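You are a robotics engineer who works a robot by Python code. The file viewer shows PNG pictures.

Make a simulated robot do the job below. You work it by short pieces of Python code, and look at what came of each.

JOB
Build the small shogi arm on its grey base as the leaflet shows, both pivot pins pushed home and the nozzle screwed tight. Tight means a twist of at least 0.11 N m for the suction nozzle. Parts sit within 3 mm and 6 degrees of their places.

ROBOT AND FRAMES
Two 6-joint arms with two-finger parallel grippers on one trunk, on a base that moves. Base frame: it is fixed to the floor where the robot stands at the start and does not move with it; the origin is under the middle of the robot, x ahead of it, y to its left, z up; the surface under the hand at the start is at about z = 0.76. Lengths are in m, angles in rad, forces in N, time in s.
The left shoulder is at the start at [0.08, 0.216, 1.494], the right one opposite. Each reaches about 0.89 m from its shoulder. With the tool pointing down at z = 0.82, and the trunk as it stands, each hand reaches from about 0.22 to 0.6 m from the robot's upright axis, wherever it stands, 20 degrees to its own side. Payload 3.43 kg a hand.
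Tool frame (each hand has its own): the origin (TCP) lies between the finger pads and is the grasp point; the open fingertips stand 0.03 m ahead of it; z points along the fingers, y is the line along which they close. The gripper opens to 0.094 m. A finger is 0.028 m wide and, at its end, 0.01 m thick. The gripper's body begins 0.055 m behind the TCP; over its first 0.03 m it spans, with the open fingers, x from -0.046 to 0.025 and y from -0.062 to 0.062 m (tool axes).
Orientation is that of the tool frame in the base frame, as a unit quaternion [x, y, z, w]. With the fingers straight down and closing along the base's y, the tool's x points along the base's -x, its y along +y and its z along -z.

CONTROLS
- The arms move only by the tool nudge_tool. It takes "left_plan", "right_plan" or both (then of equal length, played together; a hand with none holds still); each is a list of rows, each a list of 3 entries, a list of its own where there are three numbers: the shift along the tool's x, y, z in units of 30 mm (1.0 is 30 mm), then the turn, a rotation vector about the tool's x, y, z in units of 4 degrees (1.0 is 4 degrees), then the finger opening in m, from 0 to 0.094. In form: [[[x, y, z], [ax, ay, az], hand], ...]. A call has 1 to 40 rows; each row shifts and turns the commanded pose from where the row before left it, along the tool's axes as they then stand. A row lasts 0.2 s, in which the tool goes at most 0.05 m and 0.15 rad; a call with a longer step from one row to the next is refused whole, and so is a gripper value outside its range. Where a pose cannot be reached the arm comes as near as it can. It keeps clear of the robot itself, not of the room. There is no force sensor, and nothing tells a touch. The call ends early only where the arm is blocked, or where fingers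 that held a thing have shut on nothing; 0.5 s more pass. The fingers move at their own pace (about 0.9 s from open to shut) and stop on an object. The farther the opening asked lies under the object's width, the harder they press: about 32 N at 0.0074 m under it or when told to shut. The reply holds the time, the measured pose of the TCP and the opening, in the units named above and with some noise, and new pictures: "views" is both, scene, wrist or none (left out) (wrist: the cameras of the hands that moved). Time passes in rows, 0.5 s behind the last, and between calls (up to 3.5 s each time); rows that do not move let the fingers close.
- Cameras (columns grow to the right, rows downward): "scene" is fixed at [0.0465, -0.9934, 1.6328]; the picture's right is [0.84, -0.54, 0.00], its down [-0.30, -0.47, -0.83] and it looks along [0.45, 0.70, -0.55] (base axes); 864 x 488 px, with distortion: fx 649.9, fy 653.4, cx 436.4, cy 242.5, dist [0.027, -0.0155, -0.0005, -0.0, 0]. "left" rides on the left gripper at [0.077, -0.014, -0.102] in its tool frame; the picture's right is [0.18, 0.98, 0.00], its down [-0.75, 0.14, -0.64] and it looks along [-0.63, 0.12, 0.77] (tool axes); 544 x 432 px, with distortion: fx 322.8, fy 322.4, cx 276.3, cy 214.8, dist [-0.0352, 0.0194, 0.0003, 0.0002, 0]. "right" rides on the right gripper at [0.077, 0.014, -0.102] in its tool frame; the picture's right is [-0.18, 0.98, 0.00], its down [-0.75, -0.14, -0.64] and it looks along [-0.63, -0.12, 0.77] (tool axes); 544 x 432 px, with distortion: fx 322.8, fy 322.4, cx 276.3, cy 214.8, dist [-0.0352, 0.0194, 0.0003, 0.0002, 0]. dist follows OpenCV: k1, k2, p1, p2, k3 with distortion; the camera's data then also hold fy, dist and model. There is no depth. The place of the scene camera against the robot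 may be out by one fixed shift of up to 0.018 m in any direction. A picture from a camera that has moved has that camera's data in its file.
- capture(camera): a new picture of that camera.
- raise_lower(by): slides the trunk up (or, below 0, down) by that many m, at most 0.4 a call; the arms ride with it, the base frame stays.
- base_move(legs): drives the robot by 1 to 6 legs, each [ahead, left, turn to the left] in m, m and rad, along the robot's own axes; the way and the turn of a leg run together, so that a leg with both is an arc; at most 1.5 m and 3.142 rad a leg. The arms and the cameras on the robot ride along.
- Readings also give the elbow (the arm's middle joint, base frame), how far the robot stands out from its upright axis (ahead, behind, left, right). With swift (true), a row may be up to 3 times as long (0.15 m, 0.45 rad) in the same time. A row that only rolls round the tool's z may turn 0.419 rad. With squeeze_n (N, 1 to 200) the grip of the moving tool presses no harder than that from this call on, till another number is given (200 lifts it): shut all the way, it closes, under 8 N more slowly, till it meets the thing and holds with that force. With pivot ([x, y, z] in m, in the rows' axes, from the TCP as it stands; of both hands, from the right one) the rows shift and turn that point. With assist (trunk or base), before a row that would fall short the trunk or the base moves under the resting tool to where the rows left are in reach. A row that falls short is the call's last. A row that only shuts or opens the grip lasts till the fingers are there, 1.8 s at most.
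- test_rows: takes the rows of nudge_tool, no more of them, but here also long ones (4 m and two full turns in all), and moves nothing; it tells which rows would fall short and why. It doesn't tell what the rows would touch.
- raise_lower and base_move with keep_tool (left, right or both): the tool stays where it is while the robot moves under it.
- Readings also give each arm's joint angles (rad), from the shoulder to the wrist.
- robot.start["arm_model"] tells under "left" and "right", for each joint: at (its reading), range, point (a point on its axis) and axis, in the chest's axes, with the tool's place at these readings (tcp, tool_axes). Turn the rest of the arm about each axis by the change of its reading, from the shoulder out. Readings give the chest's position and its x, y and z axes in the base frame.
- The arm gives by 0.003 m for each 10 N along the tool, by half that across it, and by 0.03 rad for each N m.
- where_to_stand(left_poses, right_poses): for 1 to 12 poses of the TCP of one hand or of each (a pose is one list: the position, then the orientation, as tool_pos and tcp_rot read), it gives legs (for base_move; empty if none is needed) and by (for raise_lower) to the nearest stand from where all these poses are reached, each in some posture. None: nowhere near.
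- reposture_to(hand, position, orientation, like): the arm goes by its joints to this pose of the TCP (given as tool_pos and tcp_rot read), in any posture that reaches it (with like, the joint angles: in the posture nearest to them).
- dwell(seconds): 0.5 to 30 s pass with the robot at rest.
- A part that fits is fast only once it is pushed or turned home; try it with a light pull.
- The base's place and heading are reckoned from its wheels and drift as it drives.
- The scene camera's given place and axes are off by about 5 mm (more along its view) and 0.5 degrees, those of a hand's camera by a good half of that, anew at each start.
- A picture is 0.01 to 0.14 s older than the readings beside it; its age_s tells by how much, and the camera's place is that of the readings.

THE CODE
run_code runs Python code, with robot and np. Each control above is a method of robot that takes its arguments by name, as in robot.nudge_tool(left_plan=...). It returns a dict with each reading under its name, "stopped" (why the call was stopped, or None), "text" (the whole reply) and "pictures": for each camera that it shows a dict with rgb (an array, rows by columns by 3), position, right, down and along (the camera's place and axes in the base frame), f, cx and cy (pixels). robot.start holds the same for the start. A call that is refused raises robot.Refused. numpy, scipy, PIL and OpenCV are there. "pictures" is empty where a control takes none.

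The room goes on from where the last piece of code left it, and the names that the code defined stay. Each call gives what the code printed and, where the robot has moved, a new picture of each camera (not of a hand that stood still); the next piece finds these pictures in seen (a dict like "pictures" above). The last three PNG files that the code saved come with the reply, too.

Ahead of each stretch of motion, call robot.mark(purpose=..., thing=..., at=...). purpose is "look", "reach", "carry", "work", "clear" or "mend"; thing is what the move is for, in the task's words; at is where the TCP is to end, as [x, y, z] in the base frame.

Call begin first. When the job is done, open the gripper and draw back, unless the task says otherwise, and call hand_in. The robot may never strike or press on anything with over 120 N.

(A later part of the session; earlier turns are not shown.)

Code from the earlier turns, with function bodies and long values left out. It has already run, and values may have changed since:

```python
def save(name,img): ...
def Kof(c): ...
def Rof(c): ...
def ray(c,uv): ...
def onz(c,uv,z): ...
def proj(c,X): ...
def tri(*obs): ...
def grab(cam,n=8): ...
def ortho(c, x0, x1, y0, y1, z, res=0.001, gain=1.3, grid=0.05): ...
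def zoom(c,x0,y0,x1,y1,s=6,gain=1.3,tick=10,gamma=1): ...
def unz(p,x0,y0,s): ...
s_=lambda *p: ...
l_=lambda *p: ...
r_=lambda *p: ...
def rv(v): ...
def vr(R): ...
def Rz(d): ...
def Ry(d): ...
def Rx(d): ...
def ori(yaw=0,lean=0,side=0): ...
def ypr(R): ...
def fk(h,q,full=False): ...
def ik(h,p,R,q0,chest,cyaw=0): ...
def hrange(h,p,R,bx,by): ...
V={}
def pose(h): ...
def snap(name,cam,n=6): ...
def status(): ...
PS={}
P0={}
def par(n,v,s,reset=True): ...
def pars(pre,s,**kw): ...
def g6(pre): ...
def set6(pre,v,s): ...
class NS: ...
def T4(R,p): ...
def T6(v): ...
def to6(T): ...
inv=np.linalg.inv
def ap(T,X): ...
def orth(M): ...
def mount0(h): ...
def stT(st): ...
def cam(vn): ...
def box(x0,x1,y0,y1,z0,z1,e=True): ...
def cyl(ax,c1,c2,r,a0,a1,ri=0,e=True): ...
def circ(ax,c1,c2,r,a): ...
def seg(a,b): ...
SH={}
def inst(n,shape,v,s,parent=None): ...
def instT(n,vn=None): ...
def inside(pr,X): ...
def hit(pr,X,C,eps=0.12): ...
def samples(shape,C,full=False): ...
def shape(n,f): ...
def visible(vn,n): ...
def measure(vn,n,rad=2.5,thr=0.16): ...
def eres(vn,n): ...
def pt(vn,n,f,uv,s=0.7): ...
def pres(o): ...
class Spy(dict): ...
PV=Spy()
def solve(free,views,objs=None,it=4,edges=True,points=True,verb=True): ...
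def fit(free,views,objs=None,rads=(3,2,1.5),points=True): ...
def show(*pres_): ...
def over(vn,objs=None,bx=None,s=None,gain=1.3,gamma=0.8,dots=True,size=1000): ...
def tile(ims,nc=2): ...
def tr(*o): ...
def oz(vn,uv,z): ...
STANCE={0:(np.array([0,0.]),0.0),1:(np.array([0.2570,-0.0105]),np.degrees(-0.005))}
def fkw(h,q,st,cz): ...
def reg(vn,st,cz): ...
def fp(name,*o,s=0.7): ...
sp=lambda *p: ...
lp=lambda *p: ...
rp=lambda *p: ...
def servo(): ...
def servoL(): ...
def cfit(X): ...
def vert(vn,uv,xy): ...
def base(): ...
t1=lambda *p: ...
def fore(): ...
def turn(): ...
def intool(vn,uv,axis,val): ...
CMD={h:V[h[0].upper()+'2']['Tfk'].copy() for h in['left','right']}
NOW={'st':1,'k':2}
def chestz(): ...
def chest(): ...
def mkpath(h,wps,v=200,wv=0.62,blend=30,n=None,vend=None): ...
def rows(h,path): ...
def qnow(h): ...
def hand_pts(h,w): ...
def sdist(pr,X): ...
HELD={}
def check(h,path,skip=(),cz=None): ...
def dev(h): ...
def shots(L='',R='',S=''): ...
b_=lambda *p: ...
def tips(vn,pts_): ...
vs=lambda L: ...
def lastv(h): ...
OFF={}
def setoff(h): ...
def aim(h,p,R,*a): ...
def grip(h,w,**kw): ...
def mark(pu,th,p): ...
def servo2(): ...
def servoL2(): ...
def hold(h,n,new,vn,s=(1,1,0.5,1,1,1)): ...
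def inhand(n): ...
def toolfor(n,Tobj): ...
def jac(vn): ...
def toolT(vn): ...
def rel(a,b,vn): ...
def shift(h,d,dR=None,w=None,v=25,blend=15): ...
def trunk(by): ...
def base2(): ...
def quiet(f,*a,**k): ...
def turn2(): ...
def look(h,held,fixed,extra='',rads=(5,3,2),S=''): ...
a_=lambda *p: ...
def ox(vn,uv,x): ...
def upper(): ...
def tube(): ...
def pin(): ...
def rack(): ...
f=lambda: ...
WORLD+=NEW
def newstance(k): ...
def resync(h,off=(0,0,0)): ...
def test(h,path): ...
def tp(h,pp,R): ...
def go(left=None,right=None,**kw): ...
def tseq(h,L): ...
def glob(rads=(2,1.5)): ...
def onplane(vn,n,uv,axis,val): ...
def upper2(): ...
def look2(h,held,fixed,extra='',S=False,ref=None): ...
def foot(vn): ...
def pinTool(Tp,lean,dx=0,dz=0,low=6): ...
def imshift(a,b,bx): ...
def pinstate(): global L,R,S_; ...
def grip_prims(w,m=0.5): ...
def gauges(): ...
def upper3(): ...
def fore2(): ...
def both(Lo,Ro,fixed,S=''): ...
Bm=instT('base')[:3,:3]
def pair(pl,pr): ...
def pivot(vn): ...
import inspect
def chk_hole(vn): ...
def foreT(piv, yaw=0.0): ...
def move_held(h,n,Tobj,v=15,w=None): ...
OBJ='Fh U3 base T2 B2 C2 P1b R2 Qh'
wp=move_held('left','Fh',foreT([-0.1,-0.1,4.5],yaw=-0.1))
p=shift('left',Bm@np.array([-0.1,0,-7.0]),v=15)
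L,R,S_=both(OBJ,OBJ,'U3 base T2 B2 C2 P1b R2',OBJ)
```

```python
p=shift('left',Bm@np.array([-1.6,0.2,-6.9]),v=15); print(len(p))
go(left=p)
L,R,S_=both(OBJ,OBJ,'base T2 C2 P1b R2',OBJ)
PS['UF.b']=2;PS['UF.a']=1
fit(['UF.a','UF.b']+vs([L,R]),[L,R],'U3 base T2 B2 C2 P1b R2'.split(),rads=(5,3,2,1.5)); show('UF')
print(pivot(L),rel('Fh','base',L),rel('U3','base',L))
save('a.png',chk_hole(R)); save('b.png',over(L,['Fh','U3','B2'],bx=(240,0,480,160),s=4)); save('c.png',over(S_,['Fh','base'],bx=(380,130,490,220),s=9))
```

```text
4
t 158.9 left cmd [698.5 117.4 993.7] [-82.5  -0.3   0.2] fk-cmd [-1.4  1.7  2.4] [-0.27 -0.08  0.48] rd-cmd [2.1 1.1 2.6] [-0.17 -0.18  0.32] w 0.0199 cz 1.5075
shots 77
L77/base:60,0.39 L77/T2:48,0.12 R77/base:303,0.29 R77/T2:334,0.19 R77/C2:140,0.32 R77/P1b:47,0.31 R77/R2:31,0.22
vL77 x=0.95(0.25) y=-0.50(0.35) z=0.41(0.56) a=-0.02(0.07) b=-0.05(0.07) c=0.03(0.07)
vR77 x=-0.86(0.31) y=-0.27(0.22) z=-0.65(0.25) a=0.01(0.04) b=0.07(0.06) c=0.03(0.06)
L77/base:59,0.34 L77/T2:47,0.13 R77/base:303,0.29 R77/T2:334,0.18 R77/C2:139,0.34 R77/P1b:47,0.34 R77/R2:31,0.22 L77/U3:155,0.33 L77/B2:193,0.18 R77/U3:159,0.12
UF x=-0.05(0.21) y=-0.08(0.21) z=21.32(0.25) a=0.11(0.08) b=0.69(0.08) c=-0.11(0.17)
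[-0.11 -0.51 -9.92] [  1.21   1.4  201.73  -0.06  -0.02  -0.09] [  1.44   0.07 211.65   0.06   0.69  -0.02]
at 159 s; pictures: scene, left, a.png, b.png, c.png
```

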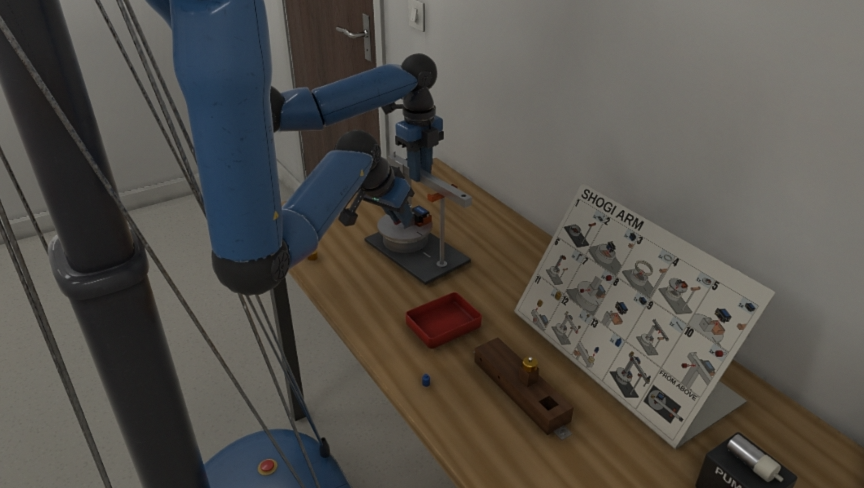

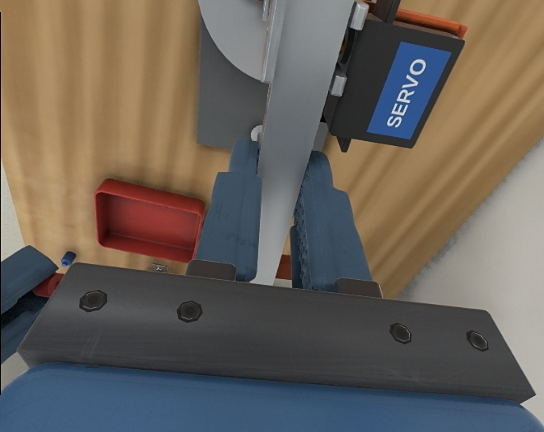

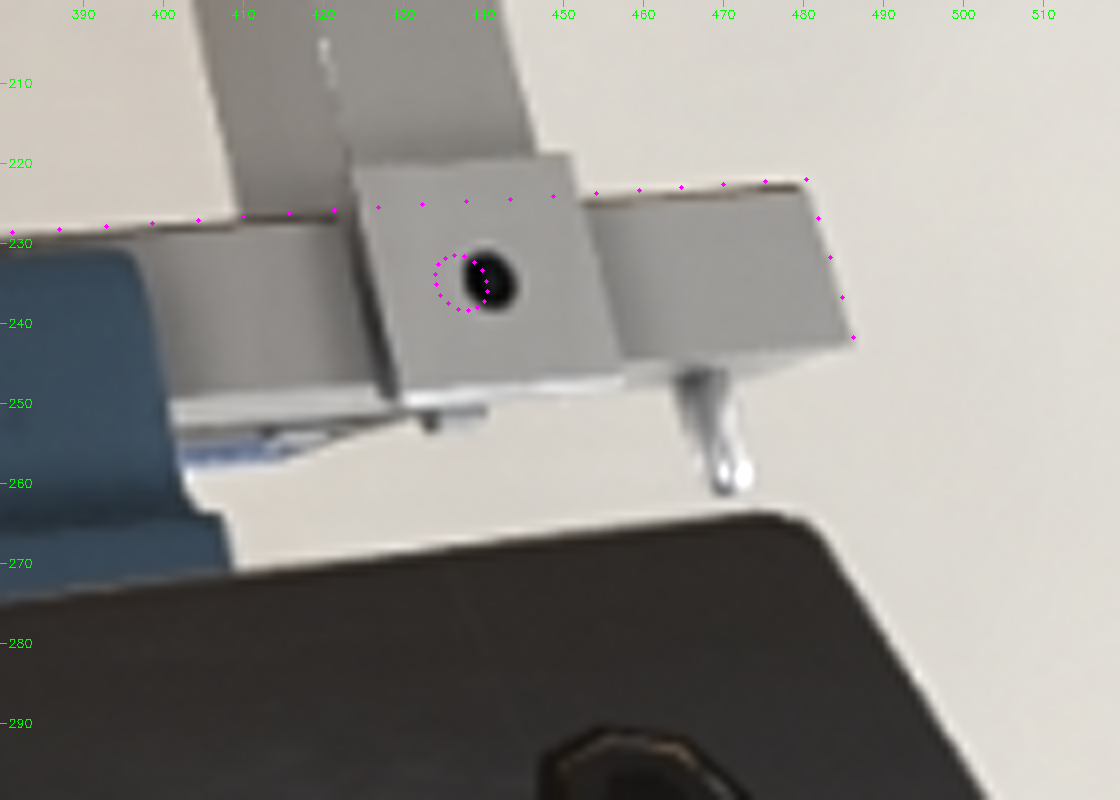

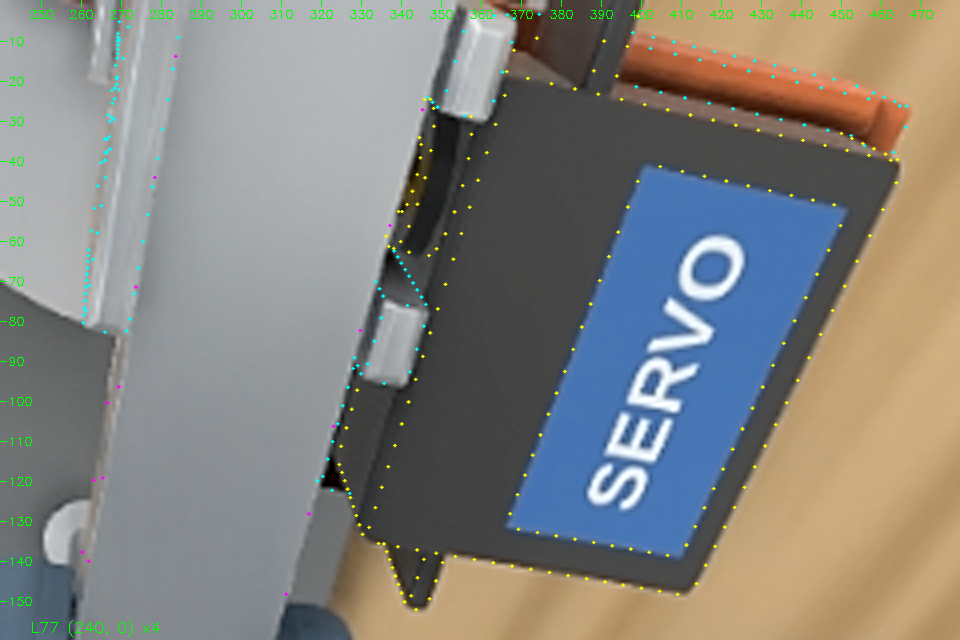

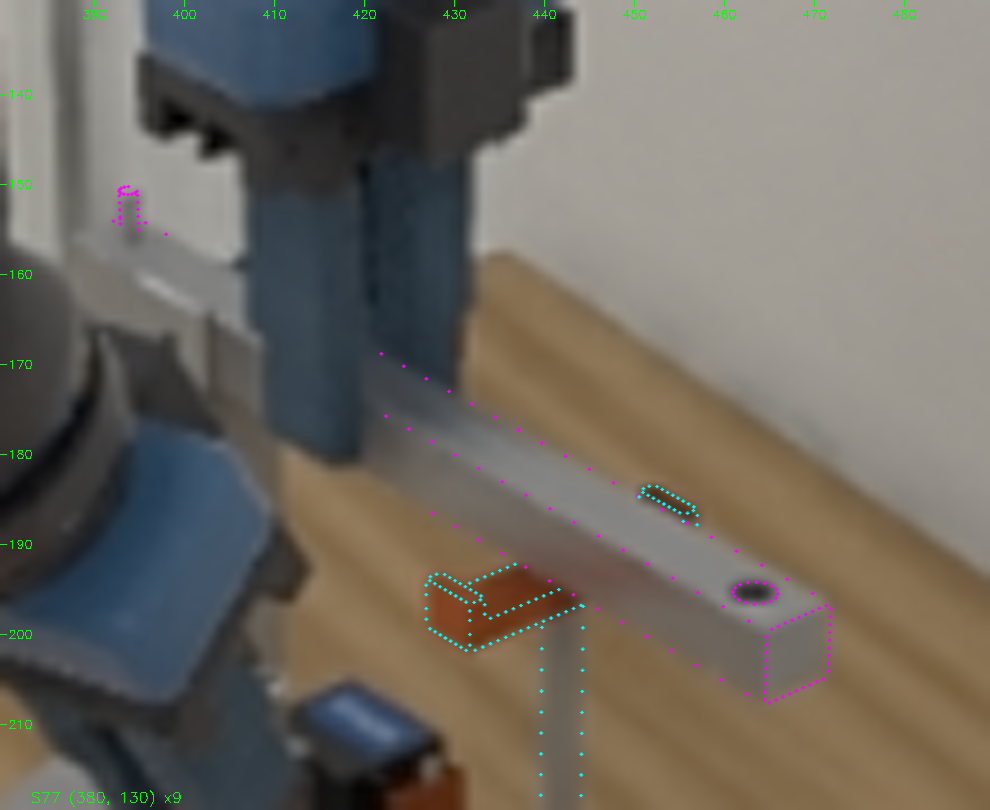

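```python
print(SH['wt'](), to6(instT('W')).round(1), [ (k,round(PV[k],2)) for k in PV if k.startswith('W.') or k.startswith('wt.')])
print(STANCE, chest())
c0=CMD['left'][:3,3].copy()
Wp=instT('W')[:3,3]
hs=HELD.pop('left')
for yaw in (-82,-60,-40):
    p=mkpath('left',[(c0+[0,0,30],None,0.04,70),(c0+Bm@np.array([-70,50,32]),ori(-82+(yaw+82)*0.3),0.046),(np.r_[Wp[:2]+[25,-10],900],ori(yaw),0.046),(np.r_[Wp[:2],845],ori(yaw),0.046,120)])
    check('left',p); print(test('left',p)[:200]); print(pair(p,[(CMD['right'],0)]*len(p)))
HELD['left']=hs
```

```text
[('c', [0, 1, 2], (0, 0, np.float64(11.867948035101662), 0, np.float64(17.628485587968296), np.float64(3.259948420098158)), True)] [475.3 243.9 761.5  -0.    0.    0. ] [('wt.R', np.float64(11.87)), ('wt.h', np.float64(17.63)), ('wt.r', np.float64(3.26)), ('W.x', np.float64(475.29)), ('W.y', np.float64(243.89)), ('W.z', 0.0), ('W.a', 0.0), ('W.b', 0.0), ('W.c', 0.0)]
{0: (array([0., 0.]), 0.0), 1: (array([ 0.257 , -0.0105]), np.float64(-0.2864788975654116)), 2: (array([ 0.1679, -0.0102]), np.float64(-0.41252961249419273))} [ 0.1679 -0.0102  1.5075]
left 14 rows; joint margin 0.08 at (row,j) (4, 6) dq 0.12 q [ 0.18 -0.31  0.    1.67  0.   -1.37 -1.6 ] near: {('fing', 'U3'): (13.5, 0), ('fing', 'B2'): (9.5, 1)}
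every row is in reach
arms apart (np.float64(56.6), 4, 0, 0)
None
left 14 rows; joint margin 0.08 at (row,j) (4, 6) dq 0.12 q [ 0.18 -0.31  0.    1.67  0.   -1.37 -1.22] near: {('fing', 'U3'): (13.5, 0), ('fing', 'B2'): (9.5, 1)}
every row is in reach
arms apart (np.float64(55.2), 4, 0, 0)
None
left 14 rows; joint margin 0.08 at (row,j) (4, 6) dq 0.12 q [ 0.18 -0.31  0.    1.67  0.   -1.37 -0.87] near: {('fing', 'U3'): (13.5, 0), ('fing', 'B2'): (9.5, 1)}
every row is in reach
arms apart (np.float64(51.5), 5, 0, 0)
None
at 159 s; pictures: scene
```

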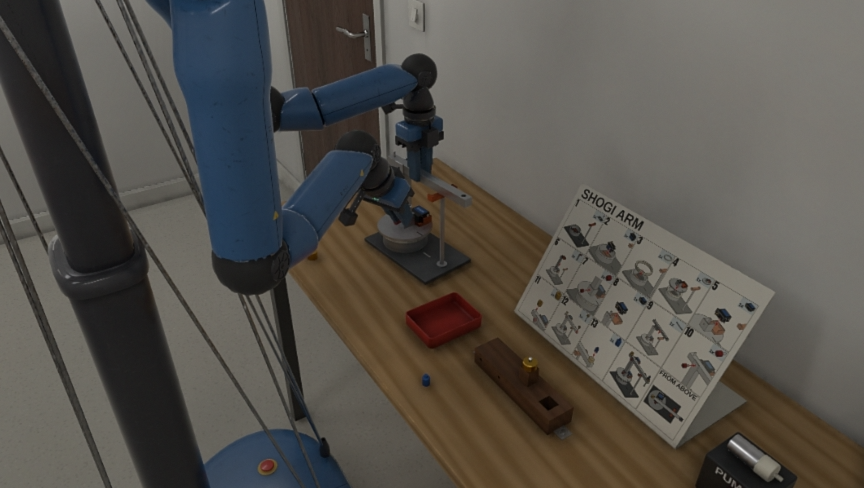

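```python
p=shift('left',Bm@np.array([-0.4,0.5,-0.9]),v=10,blend=5); print(len(p))
go(left=p)
L,R,S_=both(OBJ,OBJ,'base T2 C2 P1b R2',OBJ)
fit(['UF.a','UF.b']+vs([L,R]),[L,R],'U3 base T2 B2 C2 P1b R2'.split(),rads=(5,3,2,1.5)); show('UF')
print(pivot(L),rel('Fh','base',L),rel('U3','base',L))
save('a.png',chk_hole(R))
```

```text
1
t 159.6 left cmd [698.  117.8 992.8] [-82.5  -0.3   0.2] fk-cmd [-1.2  1.3  4.1] [-0.28 -0.14  0.36] rd-cmd [0.3 2.1 3.3] [-0.09 -0.09  0.32] w 0.0198 cz 1.5075
shots 78
L78/base:59,0.40 L78/T2:48,0.17 L78/P1b:1,0.33 R78/base:302,0.31 R78/T2:335,0.18 R78/C2:142,0.29 R78/P1b:47,0.29 R78/R2:31,0.24
vL78 x=0.24(0.27) y=0.11(0.35) z=-0.09(0.52) a=-0.00(0.07) b=-0.03(0.07) c=0.02(0.07)
vR78 x=-0.93(0.31) y=-0.40(0.22) z=-0.61(0.25) a=0.01(0.04) b=0.07(0.06) c=0.03(0.06)
L78/base:58,0.37 L78/T2:38,0.16 L78/P1b:1,0.25 R78/base:301,0.31 R78/T2:333,0.18 R78/C2:139,0.28 R78/P1b:47,0.32 R78/R2:31,0.23 L78/U3:147,0.32 L78/B2:193,0.22 R78/U3:161,0.12
UF x=-0.05(0.21) y=-0.08(0.21) z=21.32(0.25) a=-0.20(0.08) b=0.31(0.08) c=-0.11(0.17)
[ -0.05  -0.49 -10.13] [  0.44   2.12 201.53  -0.07  -0.05  -0.17] [  0.54   0.82 211.66  -0.25   0.31  -0.02]
at 160 s; pictures: scene, a.png
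```

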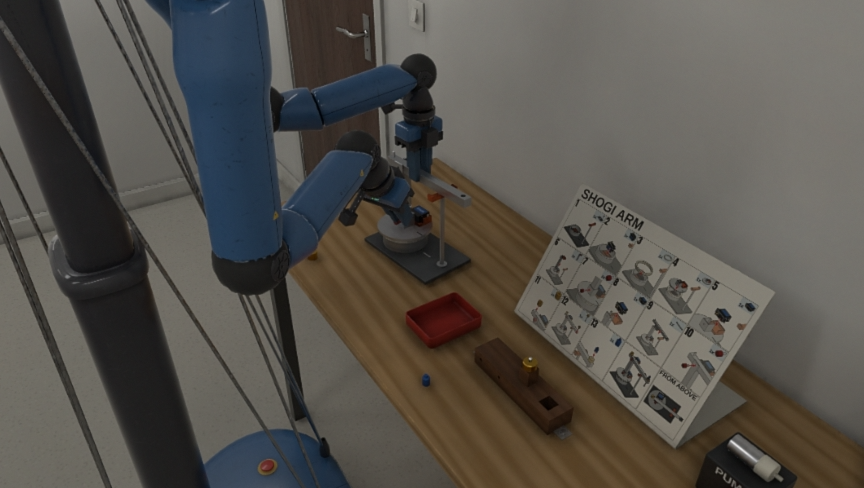

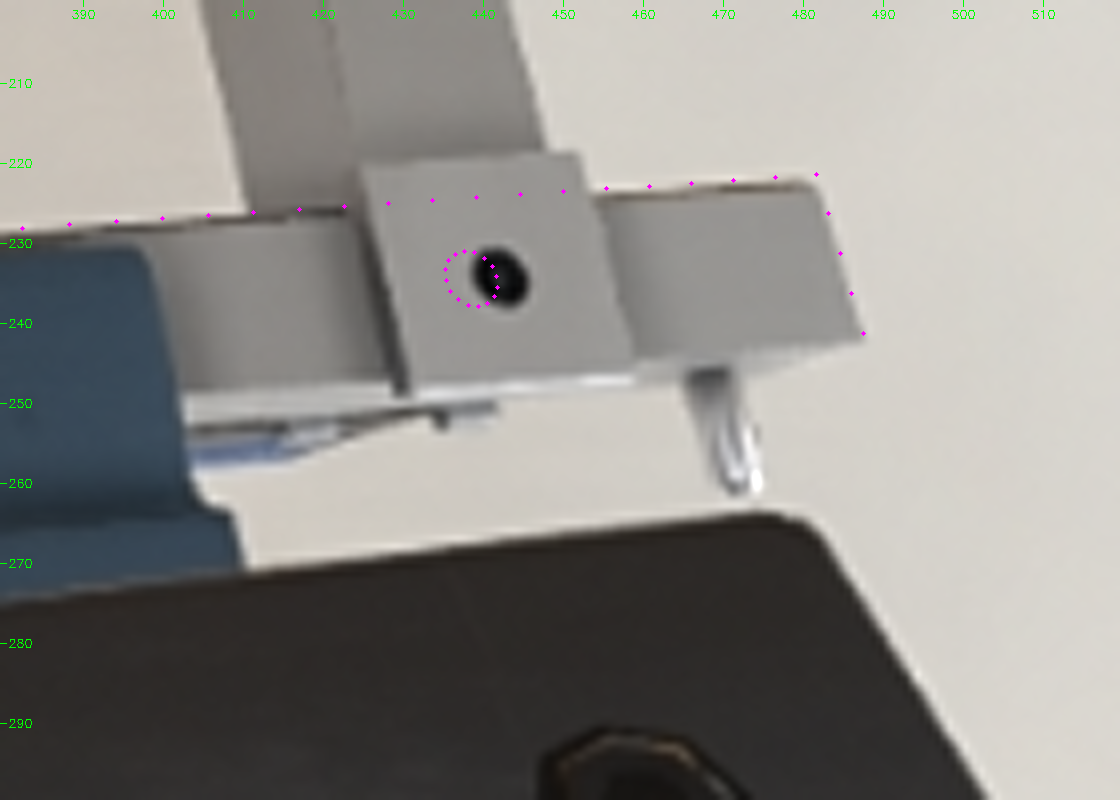

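```python
Tf=instT('Fh',L)
c0=CMD['left'][:3,3].copy()
mark('clear','forearm',c0+[0,0,30])
go(left=[(CMD['left'].copy(),0.034)])
HELD.pop('left')
inst('F2','fore',list(to6(inv(instT('base'))@Tf)),[2,1,1,1,2,1],'base'); WORLD.append('F2')
print(rel('F2','base',L))
OBJ='F2 U3 base T2 B2 C2 P1b R2 Qh'
L,R,S_=both(OBJ,OBJ,'base T2 C2 P1b R2',OBJ)
fit(['UF.a','UF.b','F2']+vs([L,R]),[L,R,S_],'F2 U3 base T2 B2 C2 P1b R2'.split(),rads=(5,3,2,1.5)); show('UF','F2')
def pivot(vn,n='F2'): return ap(inv(instT('U3'))@instT(n,vn),[0,PV['fa.py'],0]).round(2)
print(pivot(L),rel('U3','base',L))
save('a.png',over(R,['F2','U3'],bx=(380,200,520,300),s=8)); save('b.png',over(L,['F2','U3','B2'],bx=(200,0,480,300),s=3))
```

```text
t 160.3 left cmd [698.  117.8 992.8] [-82.5  -0.3   0.2] fk-cmd [-1.1  1.5  3.4] [-0.23 -0.15  0.37] rd-cmd [0.6 2.2 3. ] [-0.18 -0.02  0.32] w 0.0337 cz 1.5075
[  0.44   2.12 201.53  -0.07  -0.05  -0.17]
shots 79
L79/base:89,0.32 L79/T2:40,0.21 L79/P1b:3,0.76 R79/base:298,0.28 R79/T2:334,0.19 R79/C2:140,0.30 R79/P1b:47,0.31 R79/R2:31,0.21
vL79 x=0.16(0.27) y=-0.13(0.35) z=0.02(0.40) a=-0.01(0.07) b=-0.04(0.07) c=0.04(0.07)
vR79 x=-0.83(0.31) y=-0.30(0.22) z=-0.67(0.25) a=0.01(0.04) b=0.07(0.06) c=0.02(0.06)
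L79/base:97,0.20 L79/T2:46,0.14 L79/P1b:1,1.10 R79/base:298,0.29 R79/T2:334,0.20 R79/C2:143,0.29 R79/P1b:47,0.31 R79/R2:31,0.23 L79/F2:58,0.17 L79/U3:155,0.28 L79/B2:191,0.17 R79/F2:42,0.21 R79/U3:158,0.15 S79/F2:122,0.20 S79/base:447,0.24 S79/T2:252,0.24 S79/B2:12,0.42 S79/C2:144,0.35 S79/P1b:17,0.15 S79/R2:39,0.14
UF x=-0.05(0.21) y=-0.08(0.21) z=21.32(0.25) a=0.20(0.07) b=0.40(0.07) c=-0.11(0.17)
F2 x=1.51(0.20) y=2.25(0.24) z=202.11(0.25) a=0.02(0.12) b=-2.41(0.44) c=-0.38(0.10)
[ 0.82  0.55 -9.55] [  0.74  -0.15 211.66   0.15   0.4   -0.02]
at 160 s; pictures: scene, left, a.png, b.png
```

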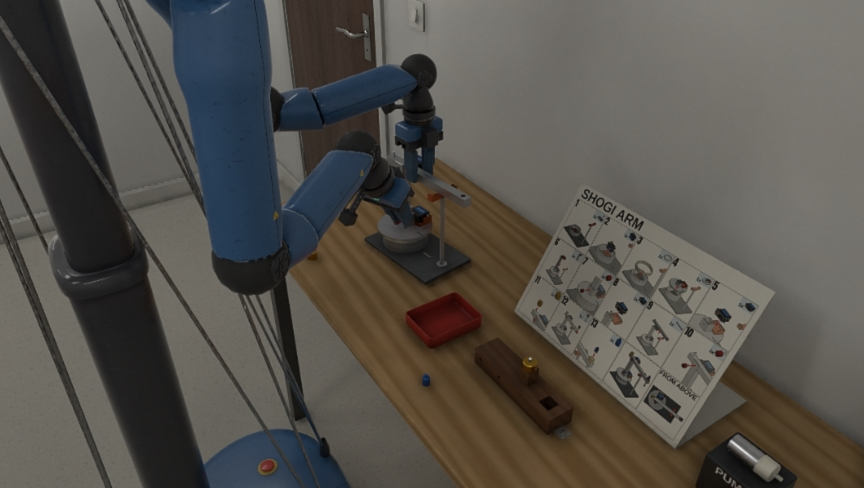

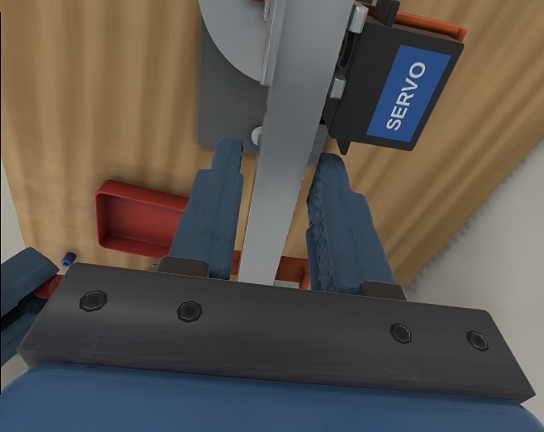

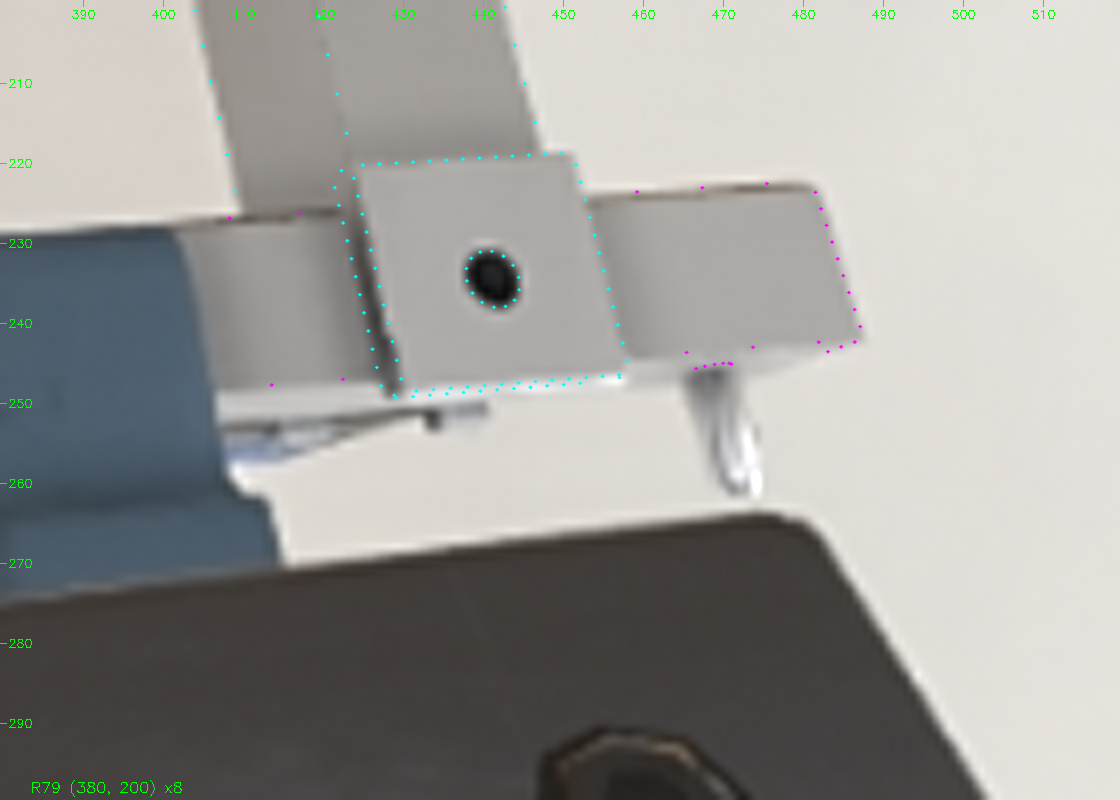

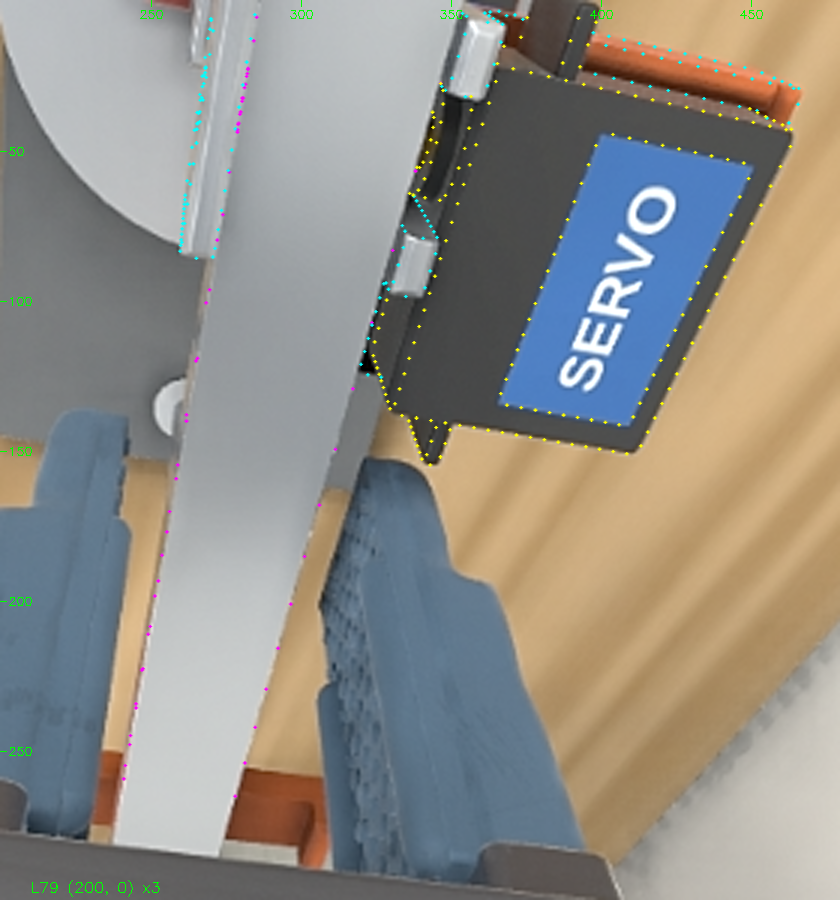

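```python
PV['F2.b']=P0['F2.b']=0.0; PS['F2.b']=0.2
quiet(fit,['F2'],[L,R,S_],['F2'],rads=(3,2,1.5)); show('F2'); print(pivot(L))
c0=CMD['left'][:3,3].copy(); Wp=instT('W')[:3,3]; yaw=-60
p=mkpath('left',[(c0+[0,0,30],None,0.036,70),(c0+Bm@np.array([-70,45,32]),ori(-76),0.042),(np.r_[Wp[:2]+[25,-10],905],ori(yaw),0.046),(np.r_[Wp[:2]+[0,-1],845],ori(yaw),0.046,120)])
check('left',p); pair(p,[(CMD['right'],0)]*len(p))
mark('reach','counterweight',np.r_[Wp[:2],795])
go(left=p)
L,R,S_=shots('W',OBJ,OBJ+' W')
save('a.png',over(L,['W'],bx=(220,40,340,200),s=5)); save('b.png',over(R,OBJ.split(),bx=(200,150,520,300),s=3))
```

```text
F2 x=0.80(0.12) y=2.26(0.22) z=202.03(0.22) a=-0.01(0.12) b=-0.03(0.19) c=-0.46(0.10)
[ 0.12  0.55 -9.63]
left 14 rows; joint margin 0.08 at (row,j) (4, 6) dq 0.12 q [ 0.17 -0.31  0.    1.67  0.   -1.37 -1.21] near: {('fing', 'U3'): (11.6, 0), ('fing', 'B2'): (8.4, 1), ('fing', 'F2'): (6.7, 0)}
arms apart (np.float64(51.7), 4, 0, 0)
t 163.6 left cmd [475.3 242.9 845. ] [-60.  -0.   0.] fk-cmd [-2.5  0.4  1.2] [-0.27 -0.07  0.  ] rd-cmd [-0.8  0.5 -0.8] [-0.31 -0.08 -0.  ] w 0.0457 cz 1.5075
shots 80
at 164 s; pictures: scene, left, a.png, b.png
```

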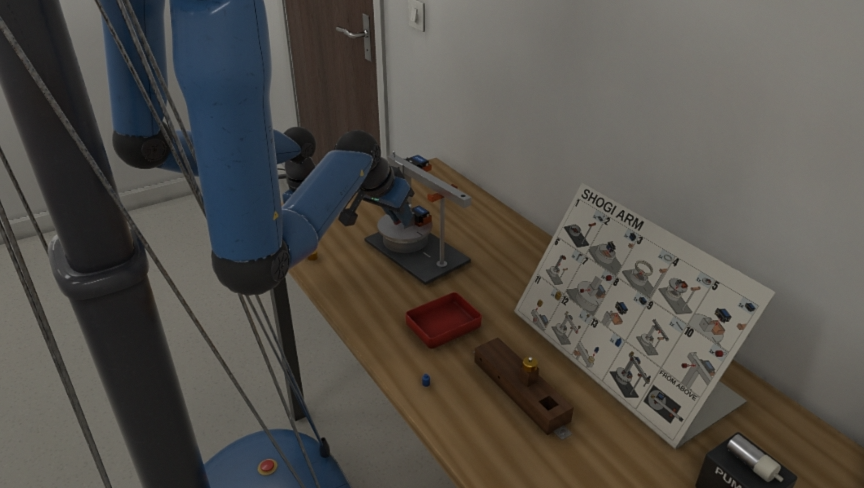

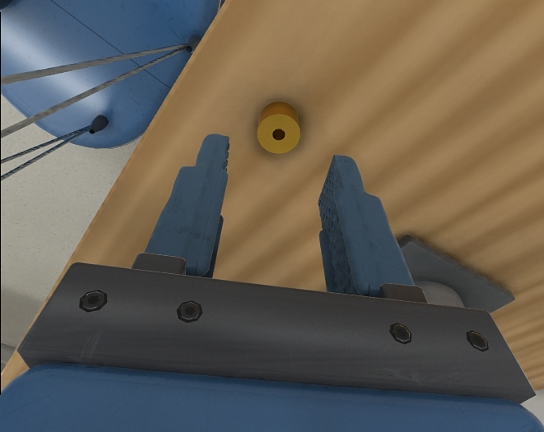

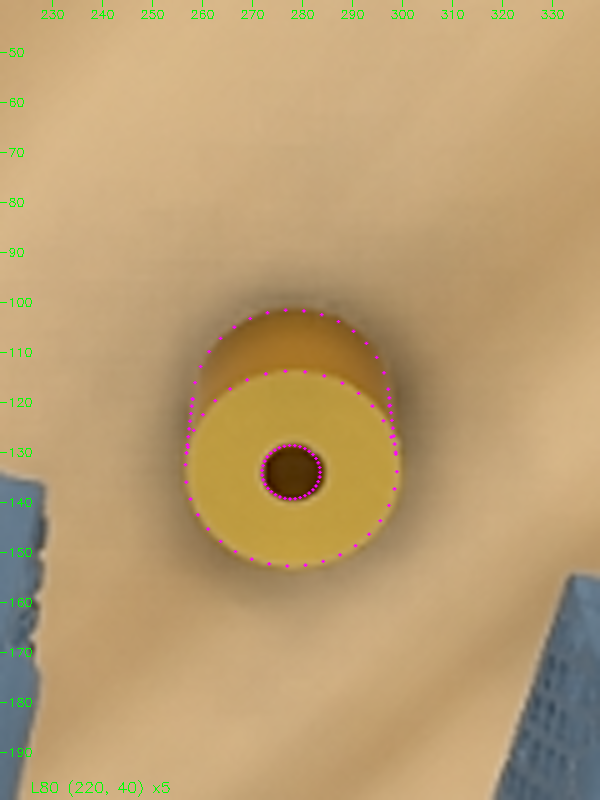

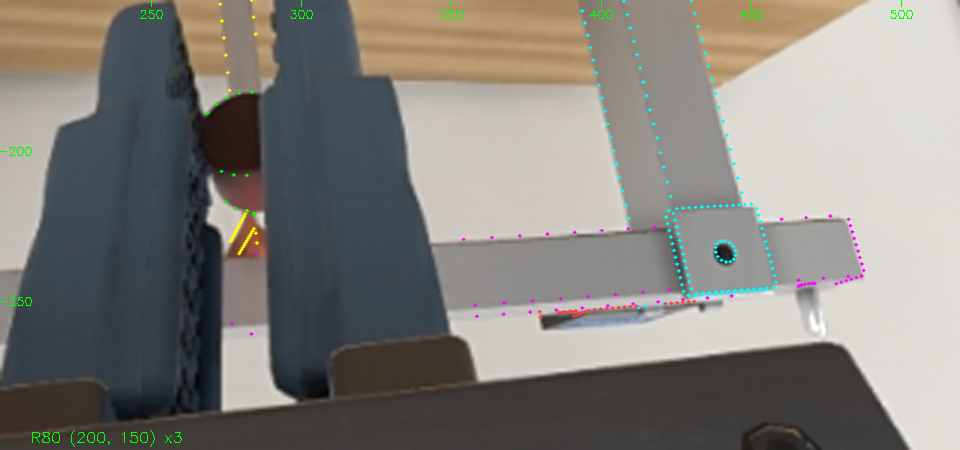

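```python
PS['W.x']=PS['W.y']=5
fit(['W.x','W.y'],[L],['W']); show('W'); setoff('left'); print(OFF['left'][0].round(2), np.degrees(vr(OFF['left'][1])).round(2))
Wp=instT('W')[:3,3]
p=mkpath('left',[aim('left',Wp+[0,0,32.5],ori(-60),0.034,90)],blend=20)
check('left',p)
go(left=p)
L,R,S_=shots('W','','W')
fit(['v'+L],[L],['W']); print(to6(inv(toolT(L))@instT('W')).round(2))
save('a.png',over(L,['W'],bx=(220,100,340,240),s=5))
```

```text
L80/W:104,0.31
W x=475.49(0.10) y=244.11(0.10)
[ 0.59 -0.81 -0.99] [0.25 0.1  0.06]
left 4 rows; joint margin 0.67 at (row,j) (0, 6) dq 0.08 q [ 0.17 -0.25  0.    1.45 -0.   -1.2  -1.21] near: {('fing', 'W'): (5.0, 3), ('fing', 'table'): (1.4, 3)}
t 164.8 left cmd [476.1 243.3 793. ] [-59.9  -0.3   0. ] fk-cmd [-2.5 -0.5  2.1] [-0.11 -0.27  0.41] rd-cmd [-0.7 -0.   1.7] [-0.21 -0.26  0.45] w 0.0342 cz 1.5075
shots 81
L81/W:103,0.41
[   0.83    0.56   32.69 -179.75    0.03 -120.41]
at 165 s; pictures: scene, left, a.png
```

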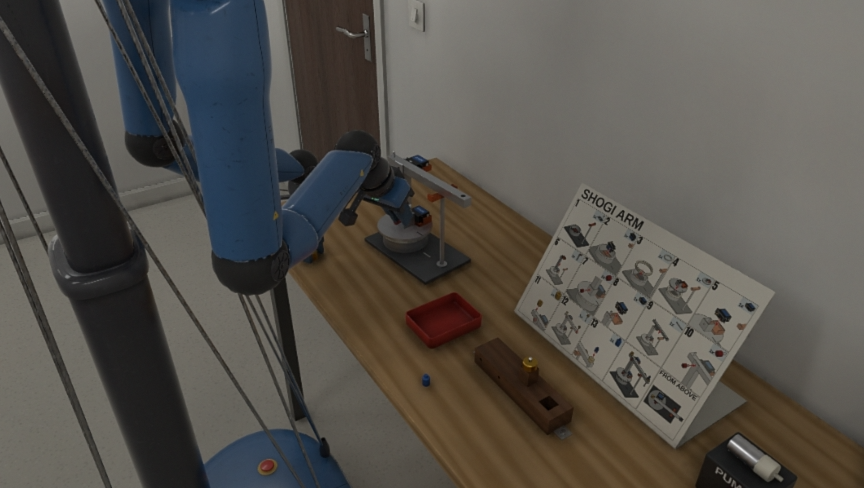

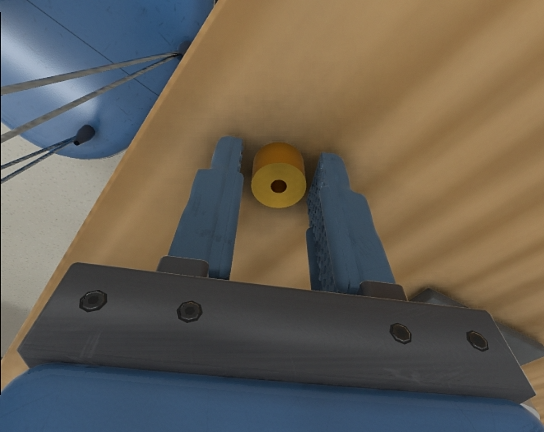

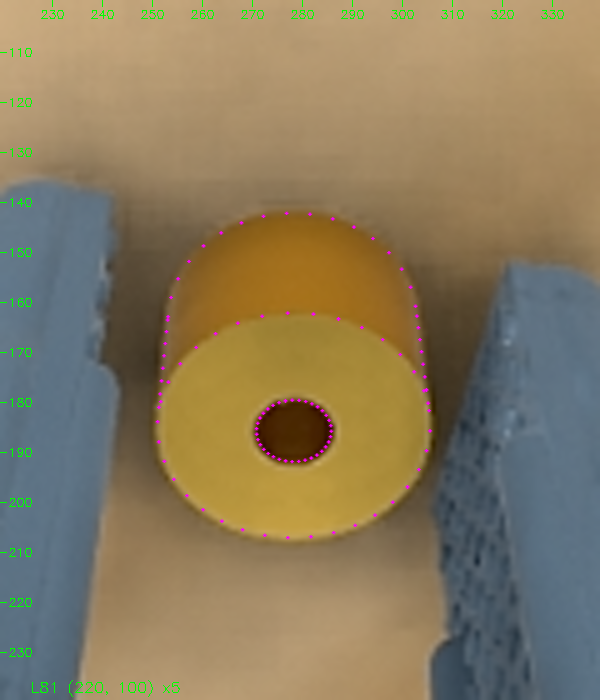

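```python
go(left=[(CMD['left'].copy(),0.0)],squeeze_n=17)
L,R,S_=shots('','','')
hold('left','W','Wh',L,(1,1,0.5,1,1,0.01)); V[L]['objs']=['Wh']; V[R]['objs']=OBJ.split()
fit(['Wh'],[L],['Wh']); print(to6(inhand('Wh')).round(2))
print(SH['pin']()); print(to6(inhand('Qh')).round(2)); print(rel('P1b','T2',L))
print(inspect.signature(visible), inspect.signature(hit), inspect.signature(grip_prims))
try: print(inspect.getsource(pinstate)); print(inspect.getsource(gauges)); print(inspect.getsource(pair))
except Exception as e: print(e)
```

```text
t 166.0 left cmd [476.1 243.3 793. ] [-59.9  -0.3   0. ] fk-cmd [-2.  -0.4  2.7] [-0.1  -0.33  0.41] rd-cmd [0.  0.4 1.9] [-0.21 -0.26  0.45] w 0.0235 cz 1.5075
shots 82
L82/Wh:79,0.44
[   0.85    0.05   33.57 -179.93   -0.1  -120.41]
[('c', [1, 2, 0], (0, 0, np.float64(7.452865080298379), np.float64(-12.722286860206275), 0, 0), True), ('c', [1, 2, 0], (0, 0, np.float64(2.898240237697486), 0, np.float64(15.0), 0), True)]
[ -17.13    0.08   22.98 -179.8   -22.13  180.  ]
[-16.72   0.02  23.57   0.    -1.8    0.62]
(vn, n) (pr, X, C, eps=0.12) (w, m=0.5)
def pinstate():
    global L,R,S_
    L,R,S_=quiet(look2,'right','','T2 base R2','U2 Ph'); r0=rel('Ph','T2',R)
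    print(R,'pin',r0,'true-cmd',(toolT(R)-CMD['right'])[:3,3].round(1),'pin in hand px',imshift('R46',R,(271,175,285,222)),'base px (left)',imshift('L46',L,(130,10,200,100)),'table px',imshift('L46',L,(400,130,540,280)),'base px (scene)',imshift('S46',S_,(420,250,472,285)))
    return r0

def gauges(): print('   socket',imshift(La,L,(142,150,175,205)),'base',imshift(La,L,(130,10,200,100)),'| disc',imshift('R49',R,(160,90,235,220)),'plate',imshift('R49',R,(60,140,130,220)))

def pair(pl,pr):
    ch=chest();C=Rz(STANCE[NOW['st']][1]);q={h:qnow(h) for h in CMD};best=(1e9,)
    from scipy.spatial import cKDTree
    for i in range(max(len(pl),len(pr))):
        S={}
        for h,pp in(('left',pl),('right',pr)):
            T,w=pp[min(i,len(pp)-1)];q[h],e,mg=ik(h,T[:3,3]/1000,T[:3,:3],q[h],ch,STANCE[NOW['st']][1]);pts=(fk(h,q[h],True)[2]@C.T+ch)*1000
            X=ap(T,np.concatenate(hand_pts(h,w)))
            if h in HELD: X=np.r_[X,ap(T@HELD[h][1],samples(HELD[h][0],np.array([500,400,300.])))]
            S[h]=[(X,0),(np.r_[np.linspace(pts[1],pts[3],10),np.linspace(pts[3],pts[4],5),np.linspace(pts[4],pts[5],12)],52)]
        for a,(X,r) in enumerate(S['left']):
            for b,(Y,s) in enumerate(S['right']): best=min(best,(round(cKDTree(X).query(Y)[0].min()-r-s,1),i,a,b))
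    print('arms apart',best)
at 166 s; pictures: scene, left
```

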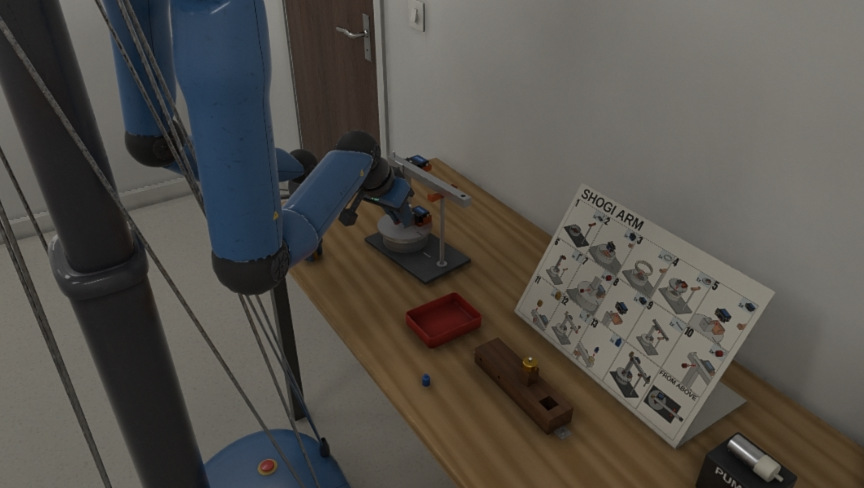

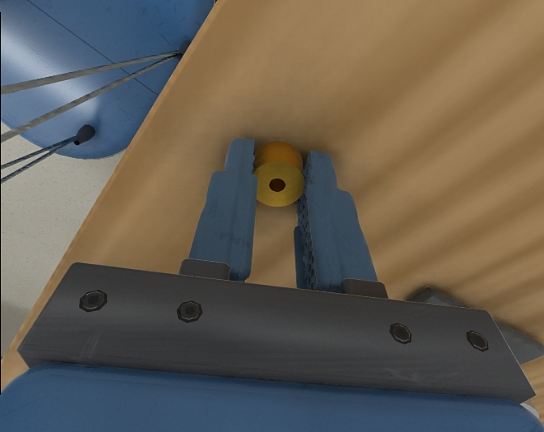

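```python
from scipy.spatial import cKDTree
TU=instT('U3')
def pinT(x,y=0,z=0): return instT('U3')@T4(np.eye(3),[x,y,z])
Tpre=toolfor('Qh',pinT(-14.2-15.5-12)); Thome=toolfor('Qh',pinT(-14.2))
print(Tpre[:3,3].round(1),ypr(Tpre[:3,:3]),Thome[:3,3].round(1))
ch=chest();C=Rz(STANCE[NOW['st']][1])
def body(h,T,w):
    q,e,mg=ik(h,T[:3,3]/1000,T[:3,:3],qnow(h),ch,STANCE[NOW['st']][1]);pts=(fk(h,q,True)[2]@C.T+ch)*1000
    return e,mg.min(),[(ap(T,np.concatenate(hand_pts(h,w))),0),(np.r_[np.linspace(pts[1],pts[3],10),np.linspace(pts[3],pts[4],5),np.linspace(pts[4],pts[5],12)],52)]
RB=[]
for T in (Tpre,Thome,toolfor('Qh',pinT(-70))):
    e,m,b=body('right',T,0.03); print(e,m); RB+=[(cKDTree(X),r) for X,r in b]
cL=cam(L); Tl=toolT(L); Mc=inv(Tl)@T4(np.c_[cL['right'],cL['down'],cL['along']],cL['position'])
def camat(T,c0=cL,M=Mc):
    Tc=T@M; c=dict(c0); c.update(position=Tc[:3,3],right=Tc[:3,0],down=Tc[:3,1],along=Tc[:3,2]); return c
hole=ap(TU,np.array([[-14.2,0,0],[-42,0,0.]]))
res=[]
for yaw in (-30,-40,-50,-60):
  for lean in (15,22,30):
    for x in range(620,701,20):
      for y in range(290,361,15):
        for z in (990,1010,1030):
            T=T4(ori(yaw,lean),[x,y,z]); c=camat(T); uv=proj(c,hole)
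            if not((uv[:,0]>40).all() and (uv[:,0]<185).all() and (uv[:,1]<240).all() and (uv[:,1]>30).all()): continue
            cu=ap(inv(TU),c['position'])
            if cu[0]>-35: continue
            e,m,b=body('left',T,0.024)
            if e>1e-3 or m<0.1: continue
            d=min(t.query(X)[0].min()-r-s for t,r in RB for X,s in b)
            if d<25: continue
            res.append((round(np.linalg.norm(cu)),yaw,lean,x,y,z,round(d),round(m,2),cu.round(0).tolist(),uv[0].round(0).tolist()))
res.sort()
for r in res[:25]: print(r)
```

```text
[625.3 166.5 988.4] [ 8.2124 21.7335  0.3434] [652.5 170.4 988.3]
1.3768645472990422e-05 0.6180443771216924
3.803204086677579e-08 0.6632938046341836
4.85333158738293e-06 0.5774408172030274
(248, -60, 30, 680, 305, 990, 33, np.float64(0.34), [-51.0, 235.0, 63.0], [160.0, 228.0])
(248, -50, 30, 700, 305, 1030, 26, np.float64(0.33), [-49.0, 220.0, 103.0], [116.0, 154.0])
(248, -50, 30, 700, 320, 990, 37, np.float64(0.43), [-47.0, 235.0, 63.0], [90.0, 212.0])
(251, -50, 15, 700, 320, 1010, 26, np.float64(0.28), [-38.0, 221.0, 113.0], [91.0, 224.0])
(251, -50, 30, 660, 305, 990, 28, np.float64(0.4), [-88.0, 226.0, 63.0], [156.0, 227.0])
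(251, -40, 22, 680, 320, 1010, 25, np.float64(0.36), [-77.0, 218.0, 99.0], [89.0, 201.0])
(252, -40, 30, 680, 320, 1010, 32, np.float64(0.43), [-82.0, 223.0, 83.0], [92.0, 181.0])
(253, -50, 22, 700, 320, 1010, 31, np.float64(0.33), [-43.0, 229.0, 100.0], [95.0, 206.0])
(254, -60, 30, 680, 305, 1010, 33, np.float64(0.29), [-51.0, 235.0, 83.0], [166.0, 202.0])
(254, -50, 30, 700, 320, 1010, 38, np.float64(0.38), [-47.0, 235.0, 83.0], [99.0, 185.0])
(255, -50, 30, 680, 320, 990, 39, np.float64(0.41), [-66.0, 238.0, 63.0], [120.0, 221.0])
(256, -50, 30, 660, 305, 1010, 28, np.float64(0.34), [-89.0, 226.0, 83.0], [162.0, 201.0])
(256, -40, 30, 660, 320, 990, 35, np.float64(0.46), [-101.0, 226.0, 63.0], [111.0, 219.0])
(256, -30, 22, 640, 320, 990, 26, np.float64(0.44), [-128.0, 207.0, 79.0], [95.0, 238.0])
(258, -30, 30, 640, 320, 990, 32, np.float64(0.53), [-134.0, 212.0, 63.0], [100.0, 217.0])
(259, -50, 22, 680, 320, 1010, 31, np.float64(0.31), [-63.0, 231.0, 99.0], [123.0, 217.0])
(259, -40, 30, 680, 320, 1030, 33, np.float64(0.38), [-82.0, 223.0, 103.0], [101.0, 155.0])
(260, -40, 22, 660, 320, 1010, 28, np.float64(0.34), [-96.0, 220.0, 99.0], [115.0, 215.0])
(260, -40, 22, 680, 320, 1030, 27, np.float64(0.3), [-77.0, 218.0, 119.0], [99.0, 177.0])
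(260, -30, 30, 660, 320, 1030, 29, np.float64(0.43), [-114.0, 209.0, 103.0], [93.0, 151.0])
(261, -50, 15, 700, 320, 1030, 31, np.float64(0.23), [-39.0, 221.0, 133.0], [102.0, 201.0])
(261, -50, 30, 640, 305, 990, 30, np.float64(0.38), [-108.0, 229.0, 63.0], [180.0, 235.0])
(261, -50, 30, 680, 320, 1010, 40, np.float64(0.35), [-67.0, 238.0, 83.0], [127.0, 196.0])
(261, -50, 30, 700, 320, 1030, 40, np.float64(0.33), [-47.0, 235.0, 103.0], [107.0, 160.0])
(261, -40, 30, 660, 320, 1010, 35, np.float64(0.41), [-102.0, 226.0, 83.0], [119.0, 193.0])
at 166 s; pictures: none, as the robot has not moved
```

```python
c0=CMD['left'][:3,3].copy()
pl=mkpath('left',[(c0+[3,4,35],None,None,110),([545,315,930],ori(-58,12)),([670,314,1000],ori(-58,30))])
offR=np.array([2.3,-2,1])
pr=mkpath('right',[(Tpre[:3,3]+offR+Bm@np.array([-18,-25,0]),ori(10,23),None,170),(Tpre[:3,3]+offR,Tpre[:3,:3],None,70)])
print(len(pl),len(pr))
nd=len(pl)-len(pr)+2
pr=[(CMD['right'].copy(),0.0)]*nd+pr; pl=pl+[pl[-1]]*2
check('left',pl);check('right',pr);pair(pl,pr)
print(test('left',pl)[:300]);print(test('right',pr)[:300])
```

```text
11 9
left 13 rows; joint margin 0.31 at (row,j) (9, 6) dq 0.09 q [ 0.5   0.17  0.    1.59  0.53 -1.69 -1.42] near: {('fing', 'table'): (7.8, 0), ('load', 'table'): (3.8, 0)}
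right 13 rows; joint margin 0.60 at (row,j) (9, 6) dq 0.12 q [-0.9   0.38  0.    1.3  -0.25 -1.39  0.76] near: {('load', 'U3'): (10.7, 12), ('body', 'other'): (21.0, 12), ('load', 'F2'): (15.0, 12), ('fing', 'U3'): (25.8, 12)}
arms apart (np.float64(44.1), 12, 0, 0)
every row is in reach
every row is in reach
at 166 s; pictures: scene
```

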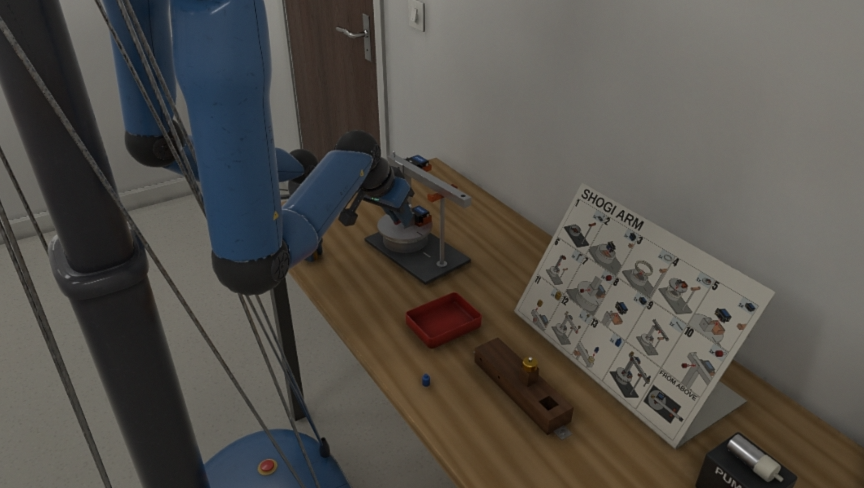

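```python
mark('carry','elbow pivot pin',Thome[:3,3])
go(left=pl,right=pr)
OBJ='F2 U3 base T2 B2 C2 P1b R2 Qh Wh'
L,R,S_=both(OBJ,OBJ,'base T2 C2 P1b R2 U3 F2 B2',OBJ)
print(rel('Qh','U3',R))
save('a.png',over(L,OBJ.split(),bx=(60,120,240,280),s=6)); save('b.png',over(R,OBJ.split(),bx=(180,100,400,300),s=5))
```

```text
t 169.0 left cmd [ 670.  314. 1000.] [-58.  30.  -0.] fk-cmd [-3.3  0.6  1.5] [-0.06 -0.08  0.06] rd-cmd [-2.3  0.3  0.8] [-0.07 -0.16  0.17] w 0.0235 cz 1.5075
t 169.0 right cmd [627.6 164.5 989.4] [ 8.2 21.7  0.3] fk-cmd [-5.1  1.6 -0.7] [ 0.01 -0.05  0.14] rd-cmd [-3.2  2.4 -1.9] [-0.08  0.1   0.13] w 0.0135 cz 1.5075
shots 83
L83/F2:44,0.27 L83/U3:144,0.16 L83/base:276,0.22 L83/T2:318,0.11 L83/C2:156,0.12 L83/P1b:47,0.34 L83/R2:7,0.09 R83/F2:84,0.25 R83/U3:58,0.17 R83/base:247,0.26 R83/T2:281,0.13 R83/C2:99,0.25 R83/P1b:47,0.36
vL83 x=0.55(0.16) y=-0.04(0.18) z=0.08(0.22) a=0.01(0.05) b=-0.02(0.04) c=0.04(0.04)
vR83 x=-0.04(0.17) y=-0.21(0.13) z=-0.70(0.10) a=-0.02(0.03) b=0.07(0.05) c=-0.03(0.05)
[-43.02  -0.12  -0.28  -0.06   0.06   0.07]
at 169 s; pictures: scene, right, left, a.png, b.png
```

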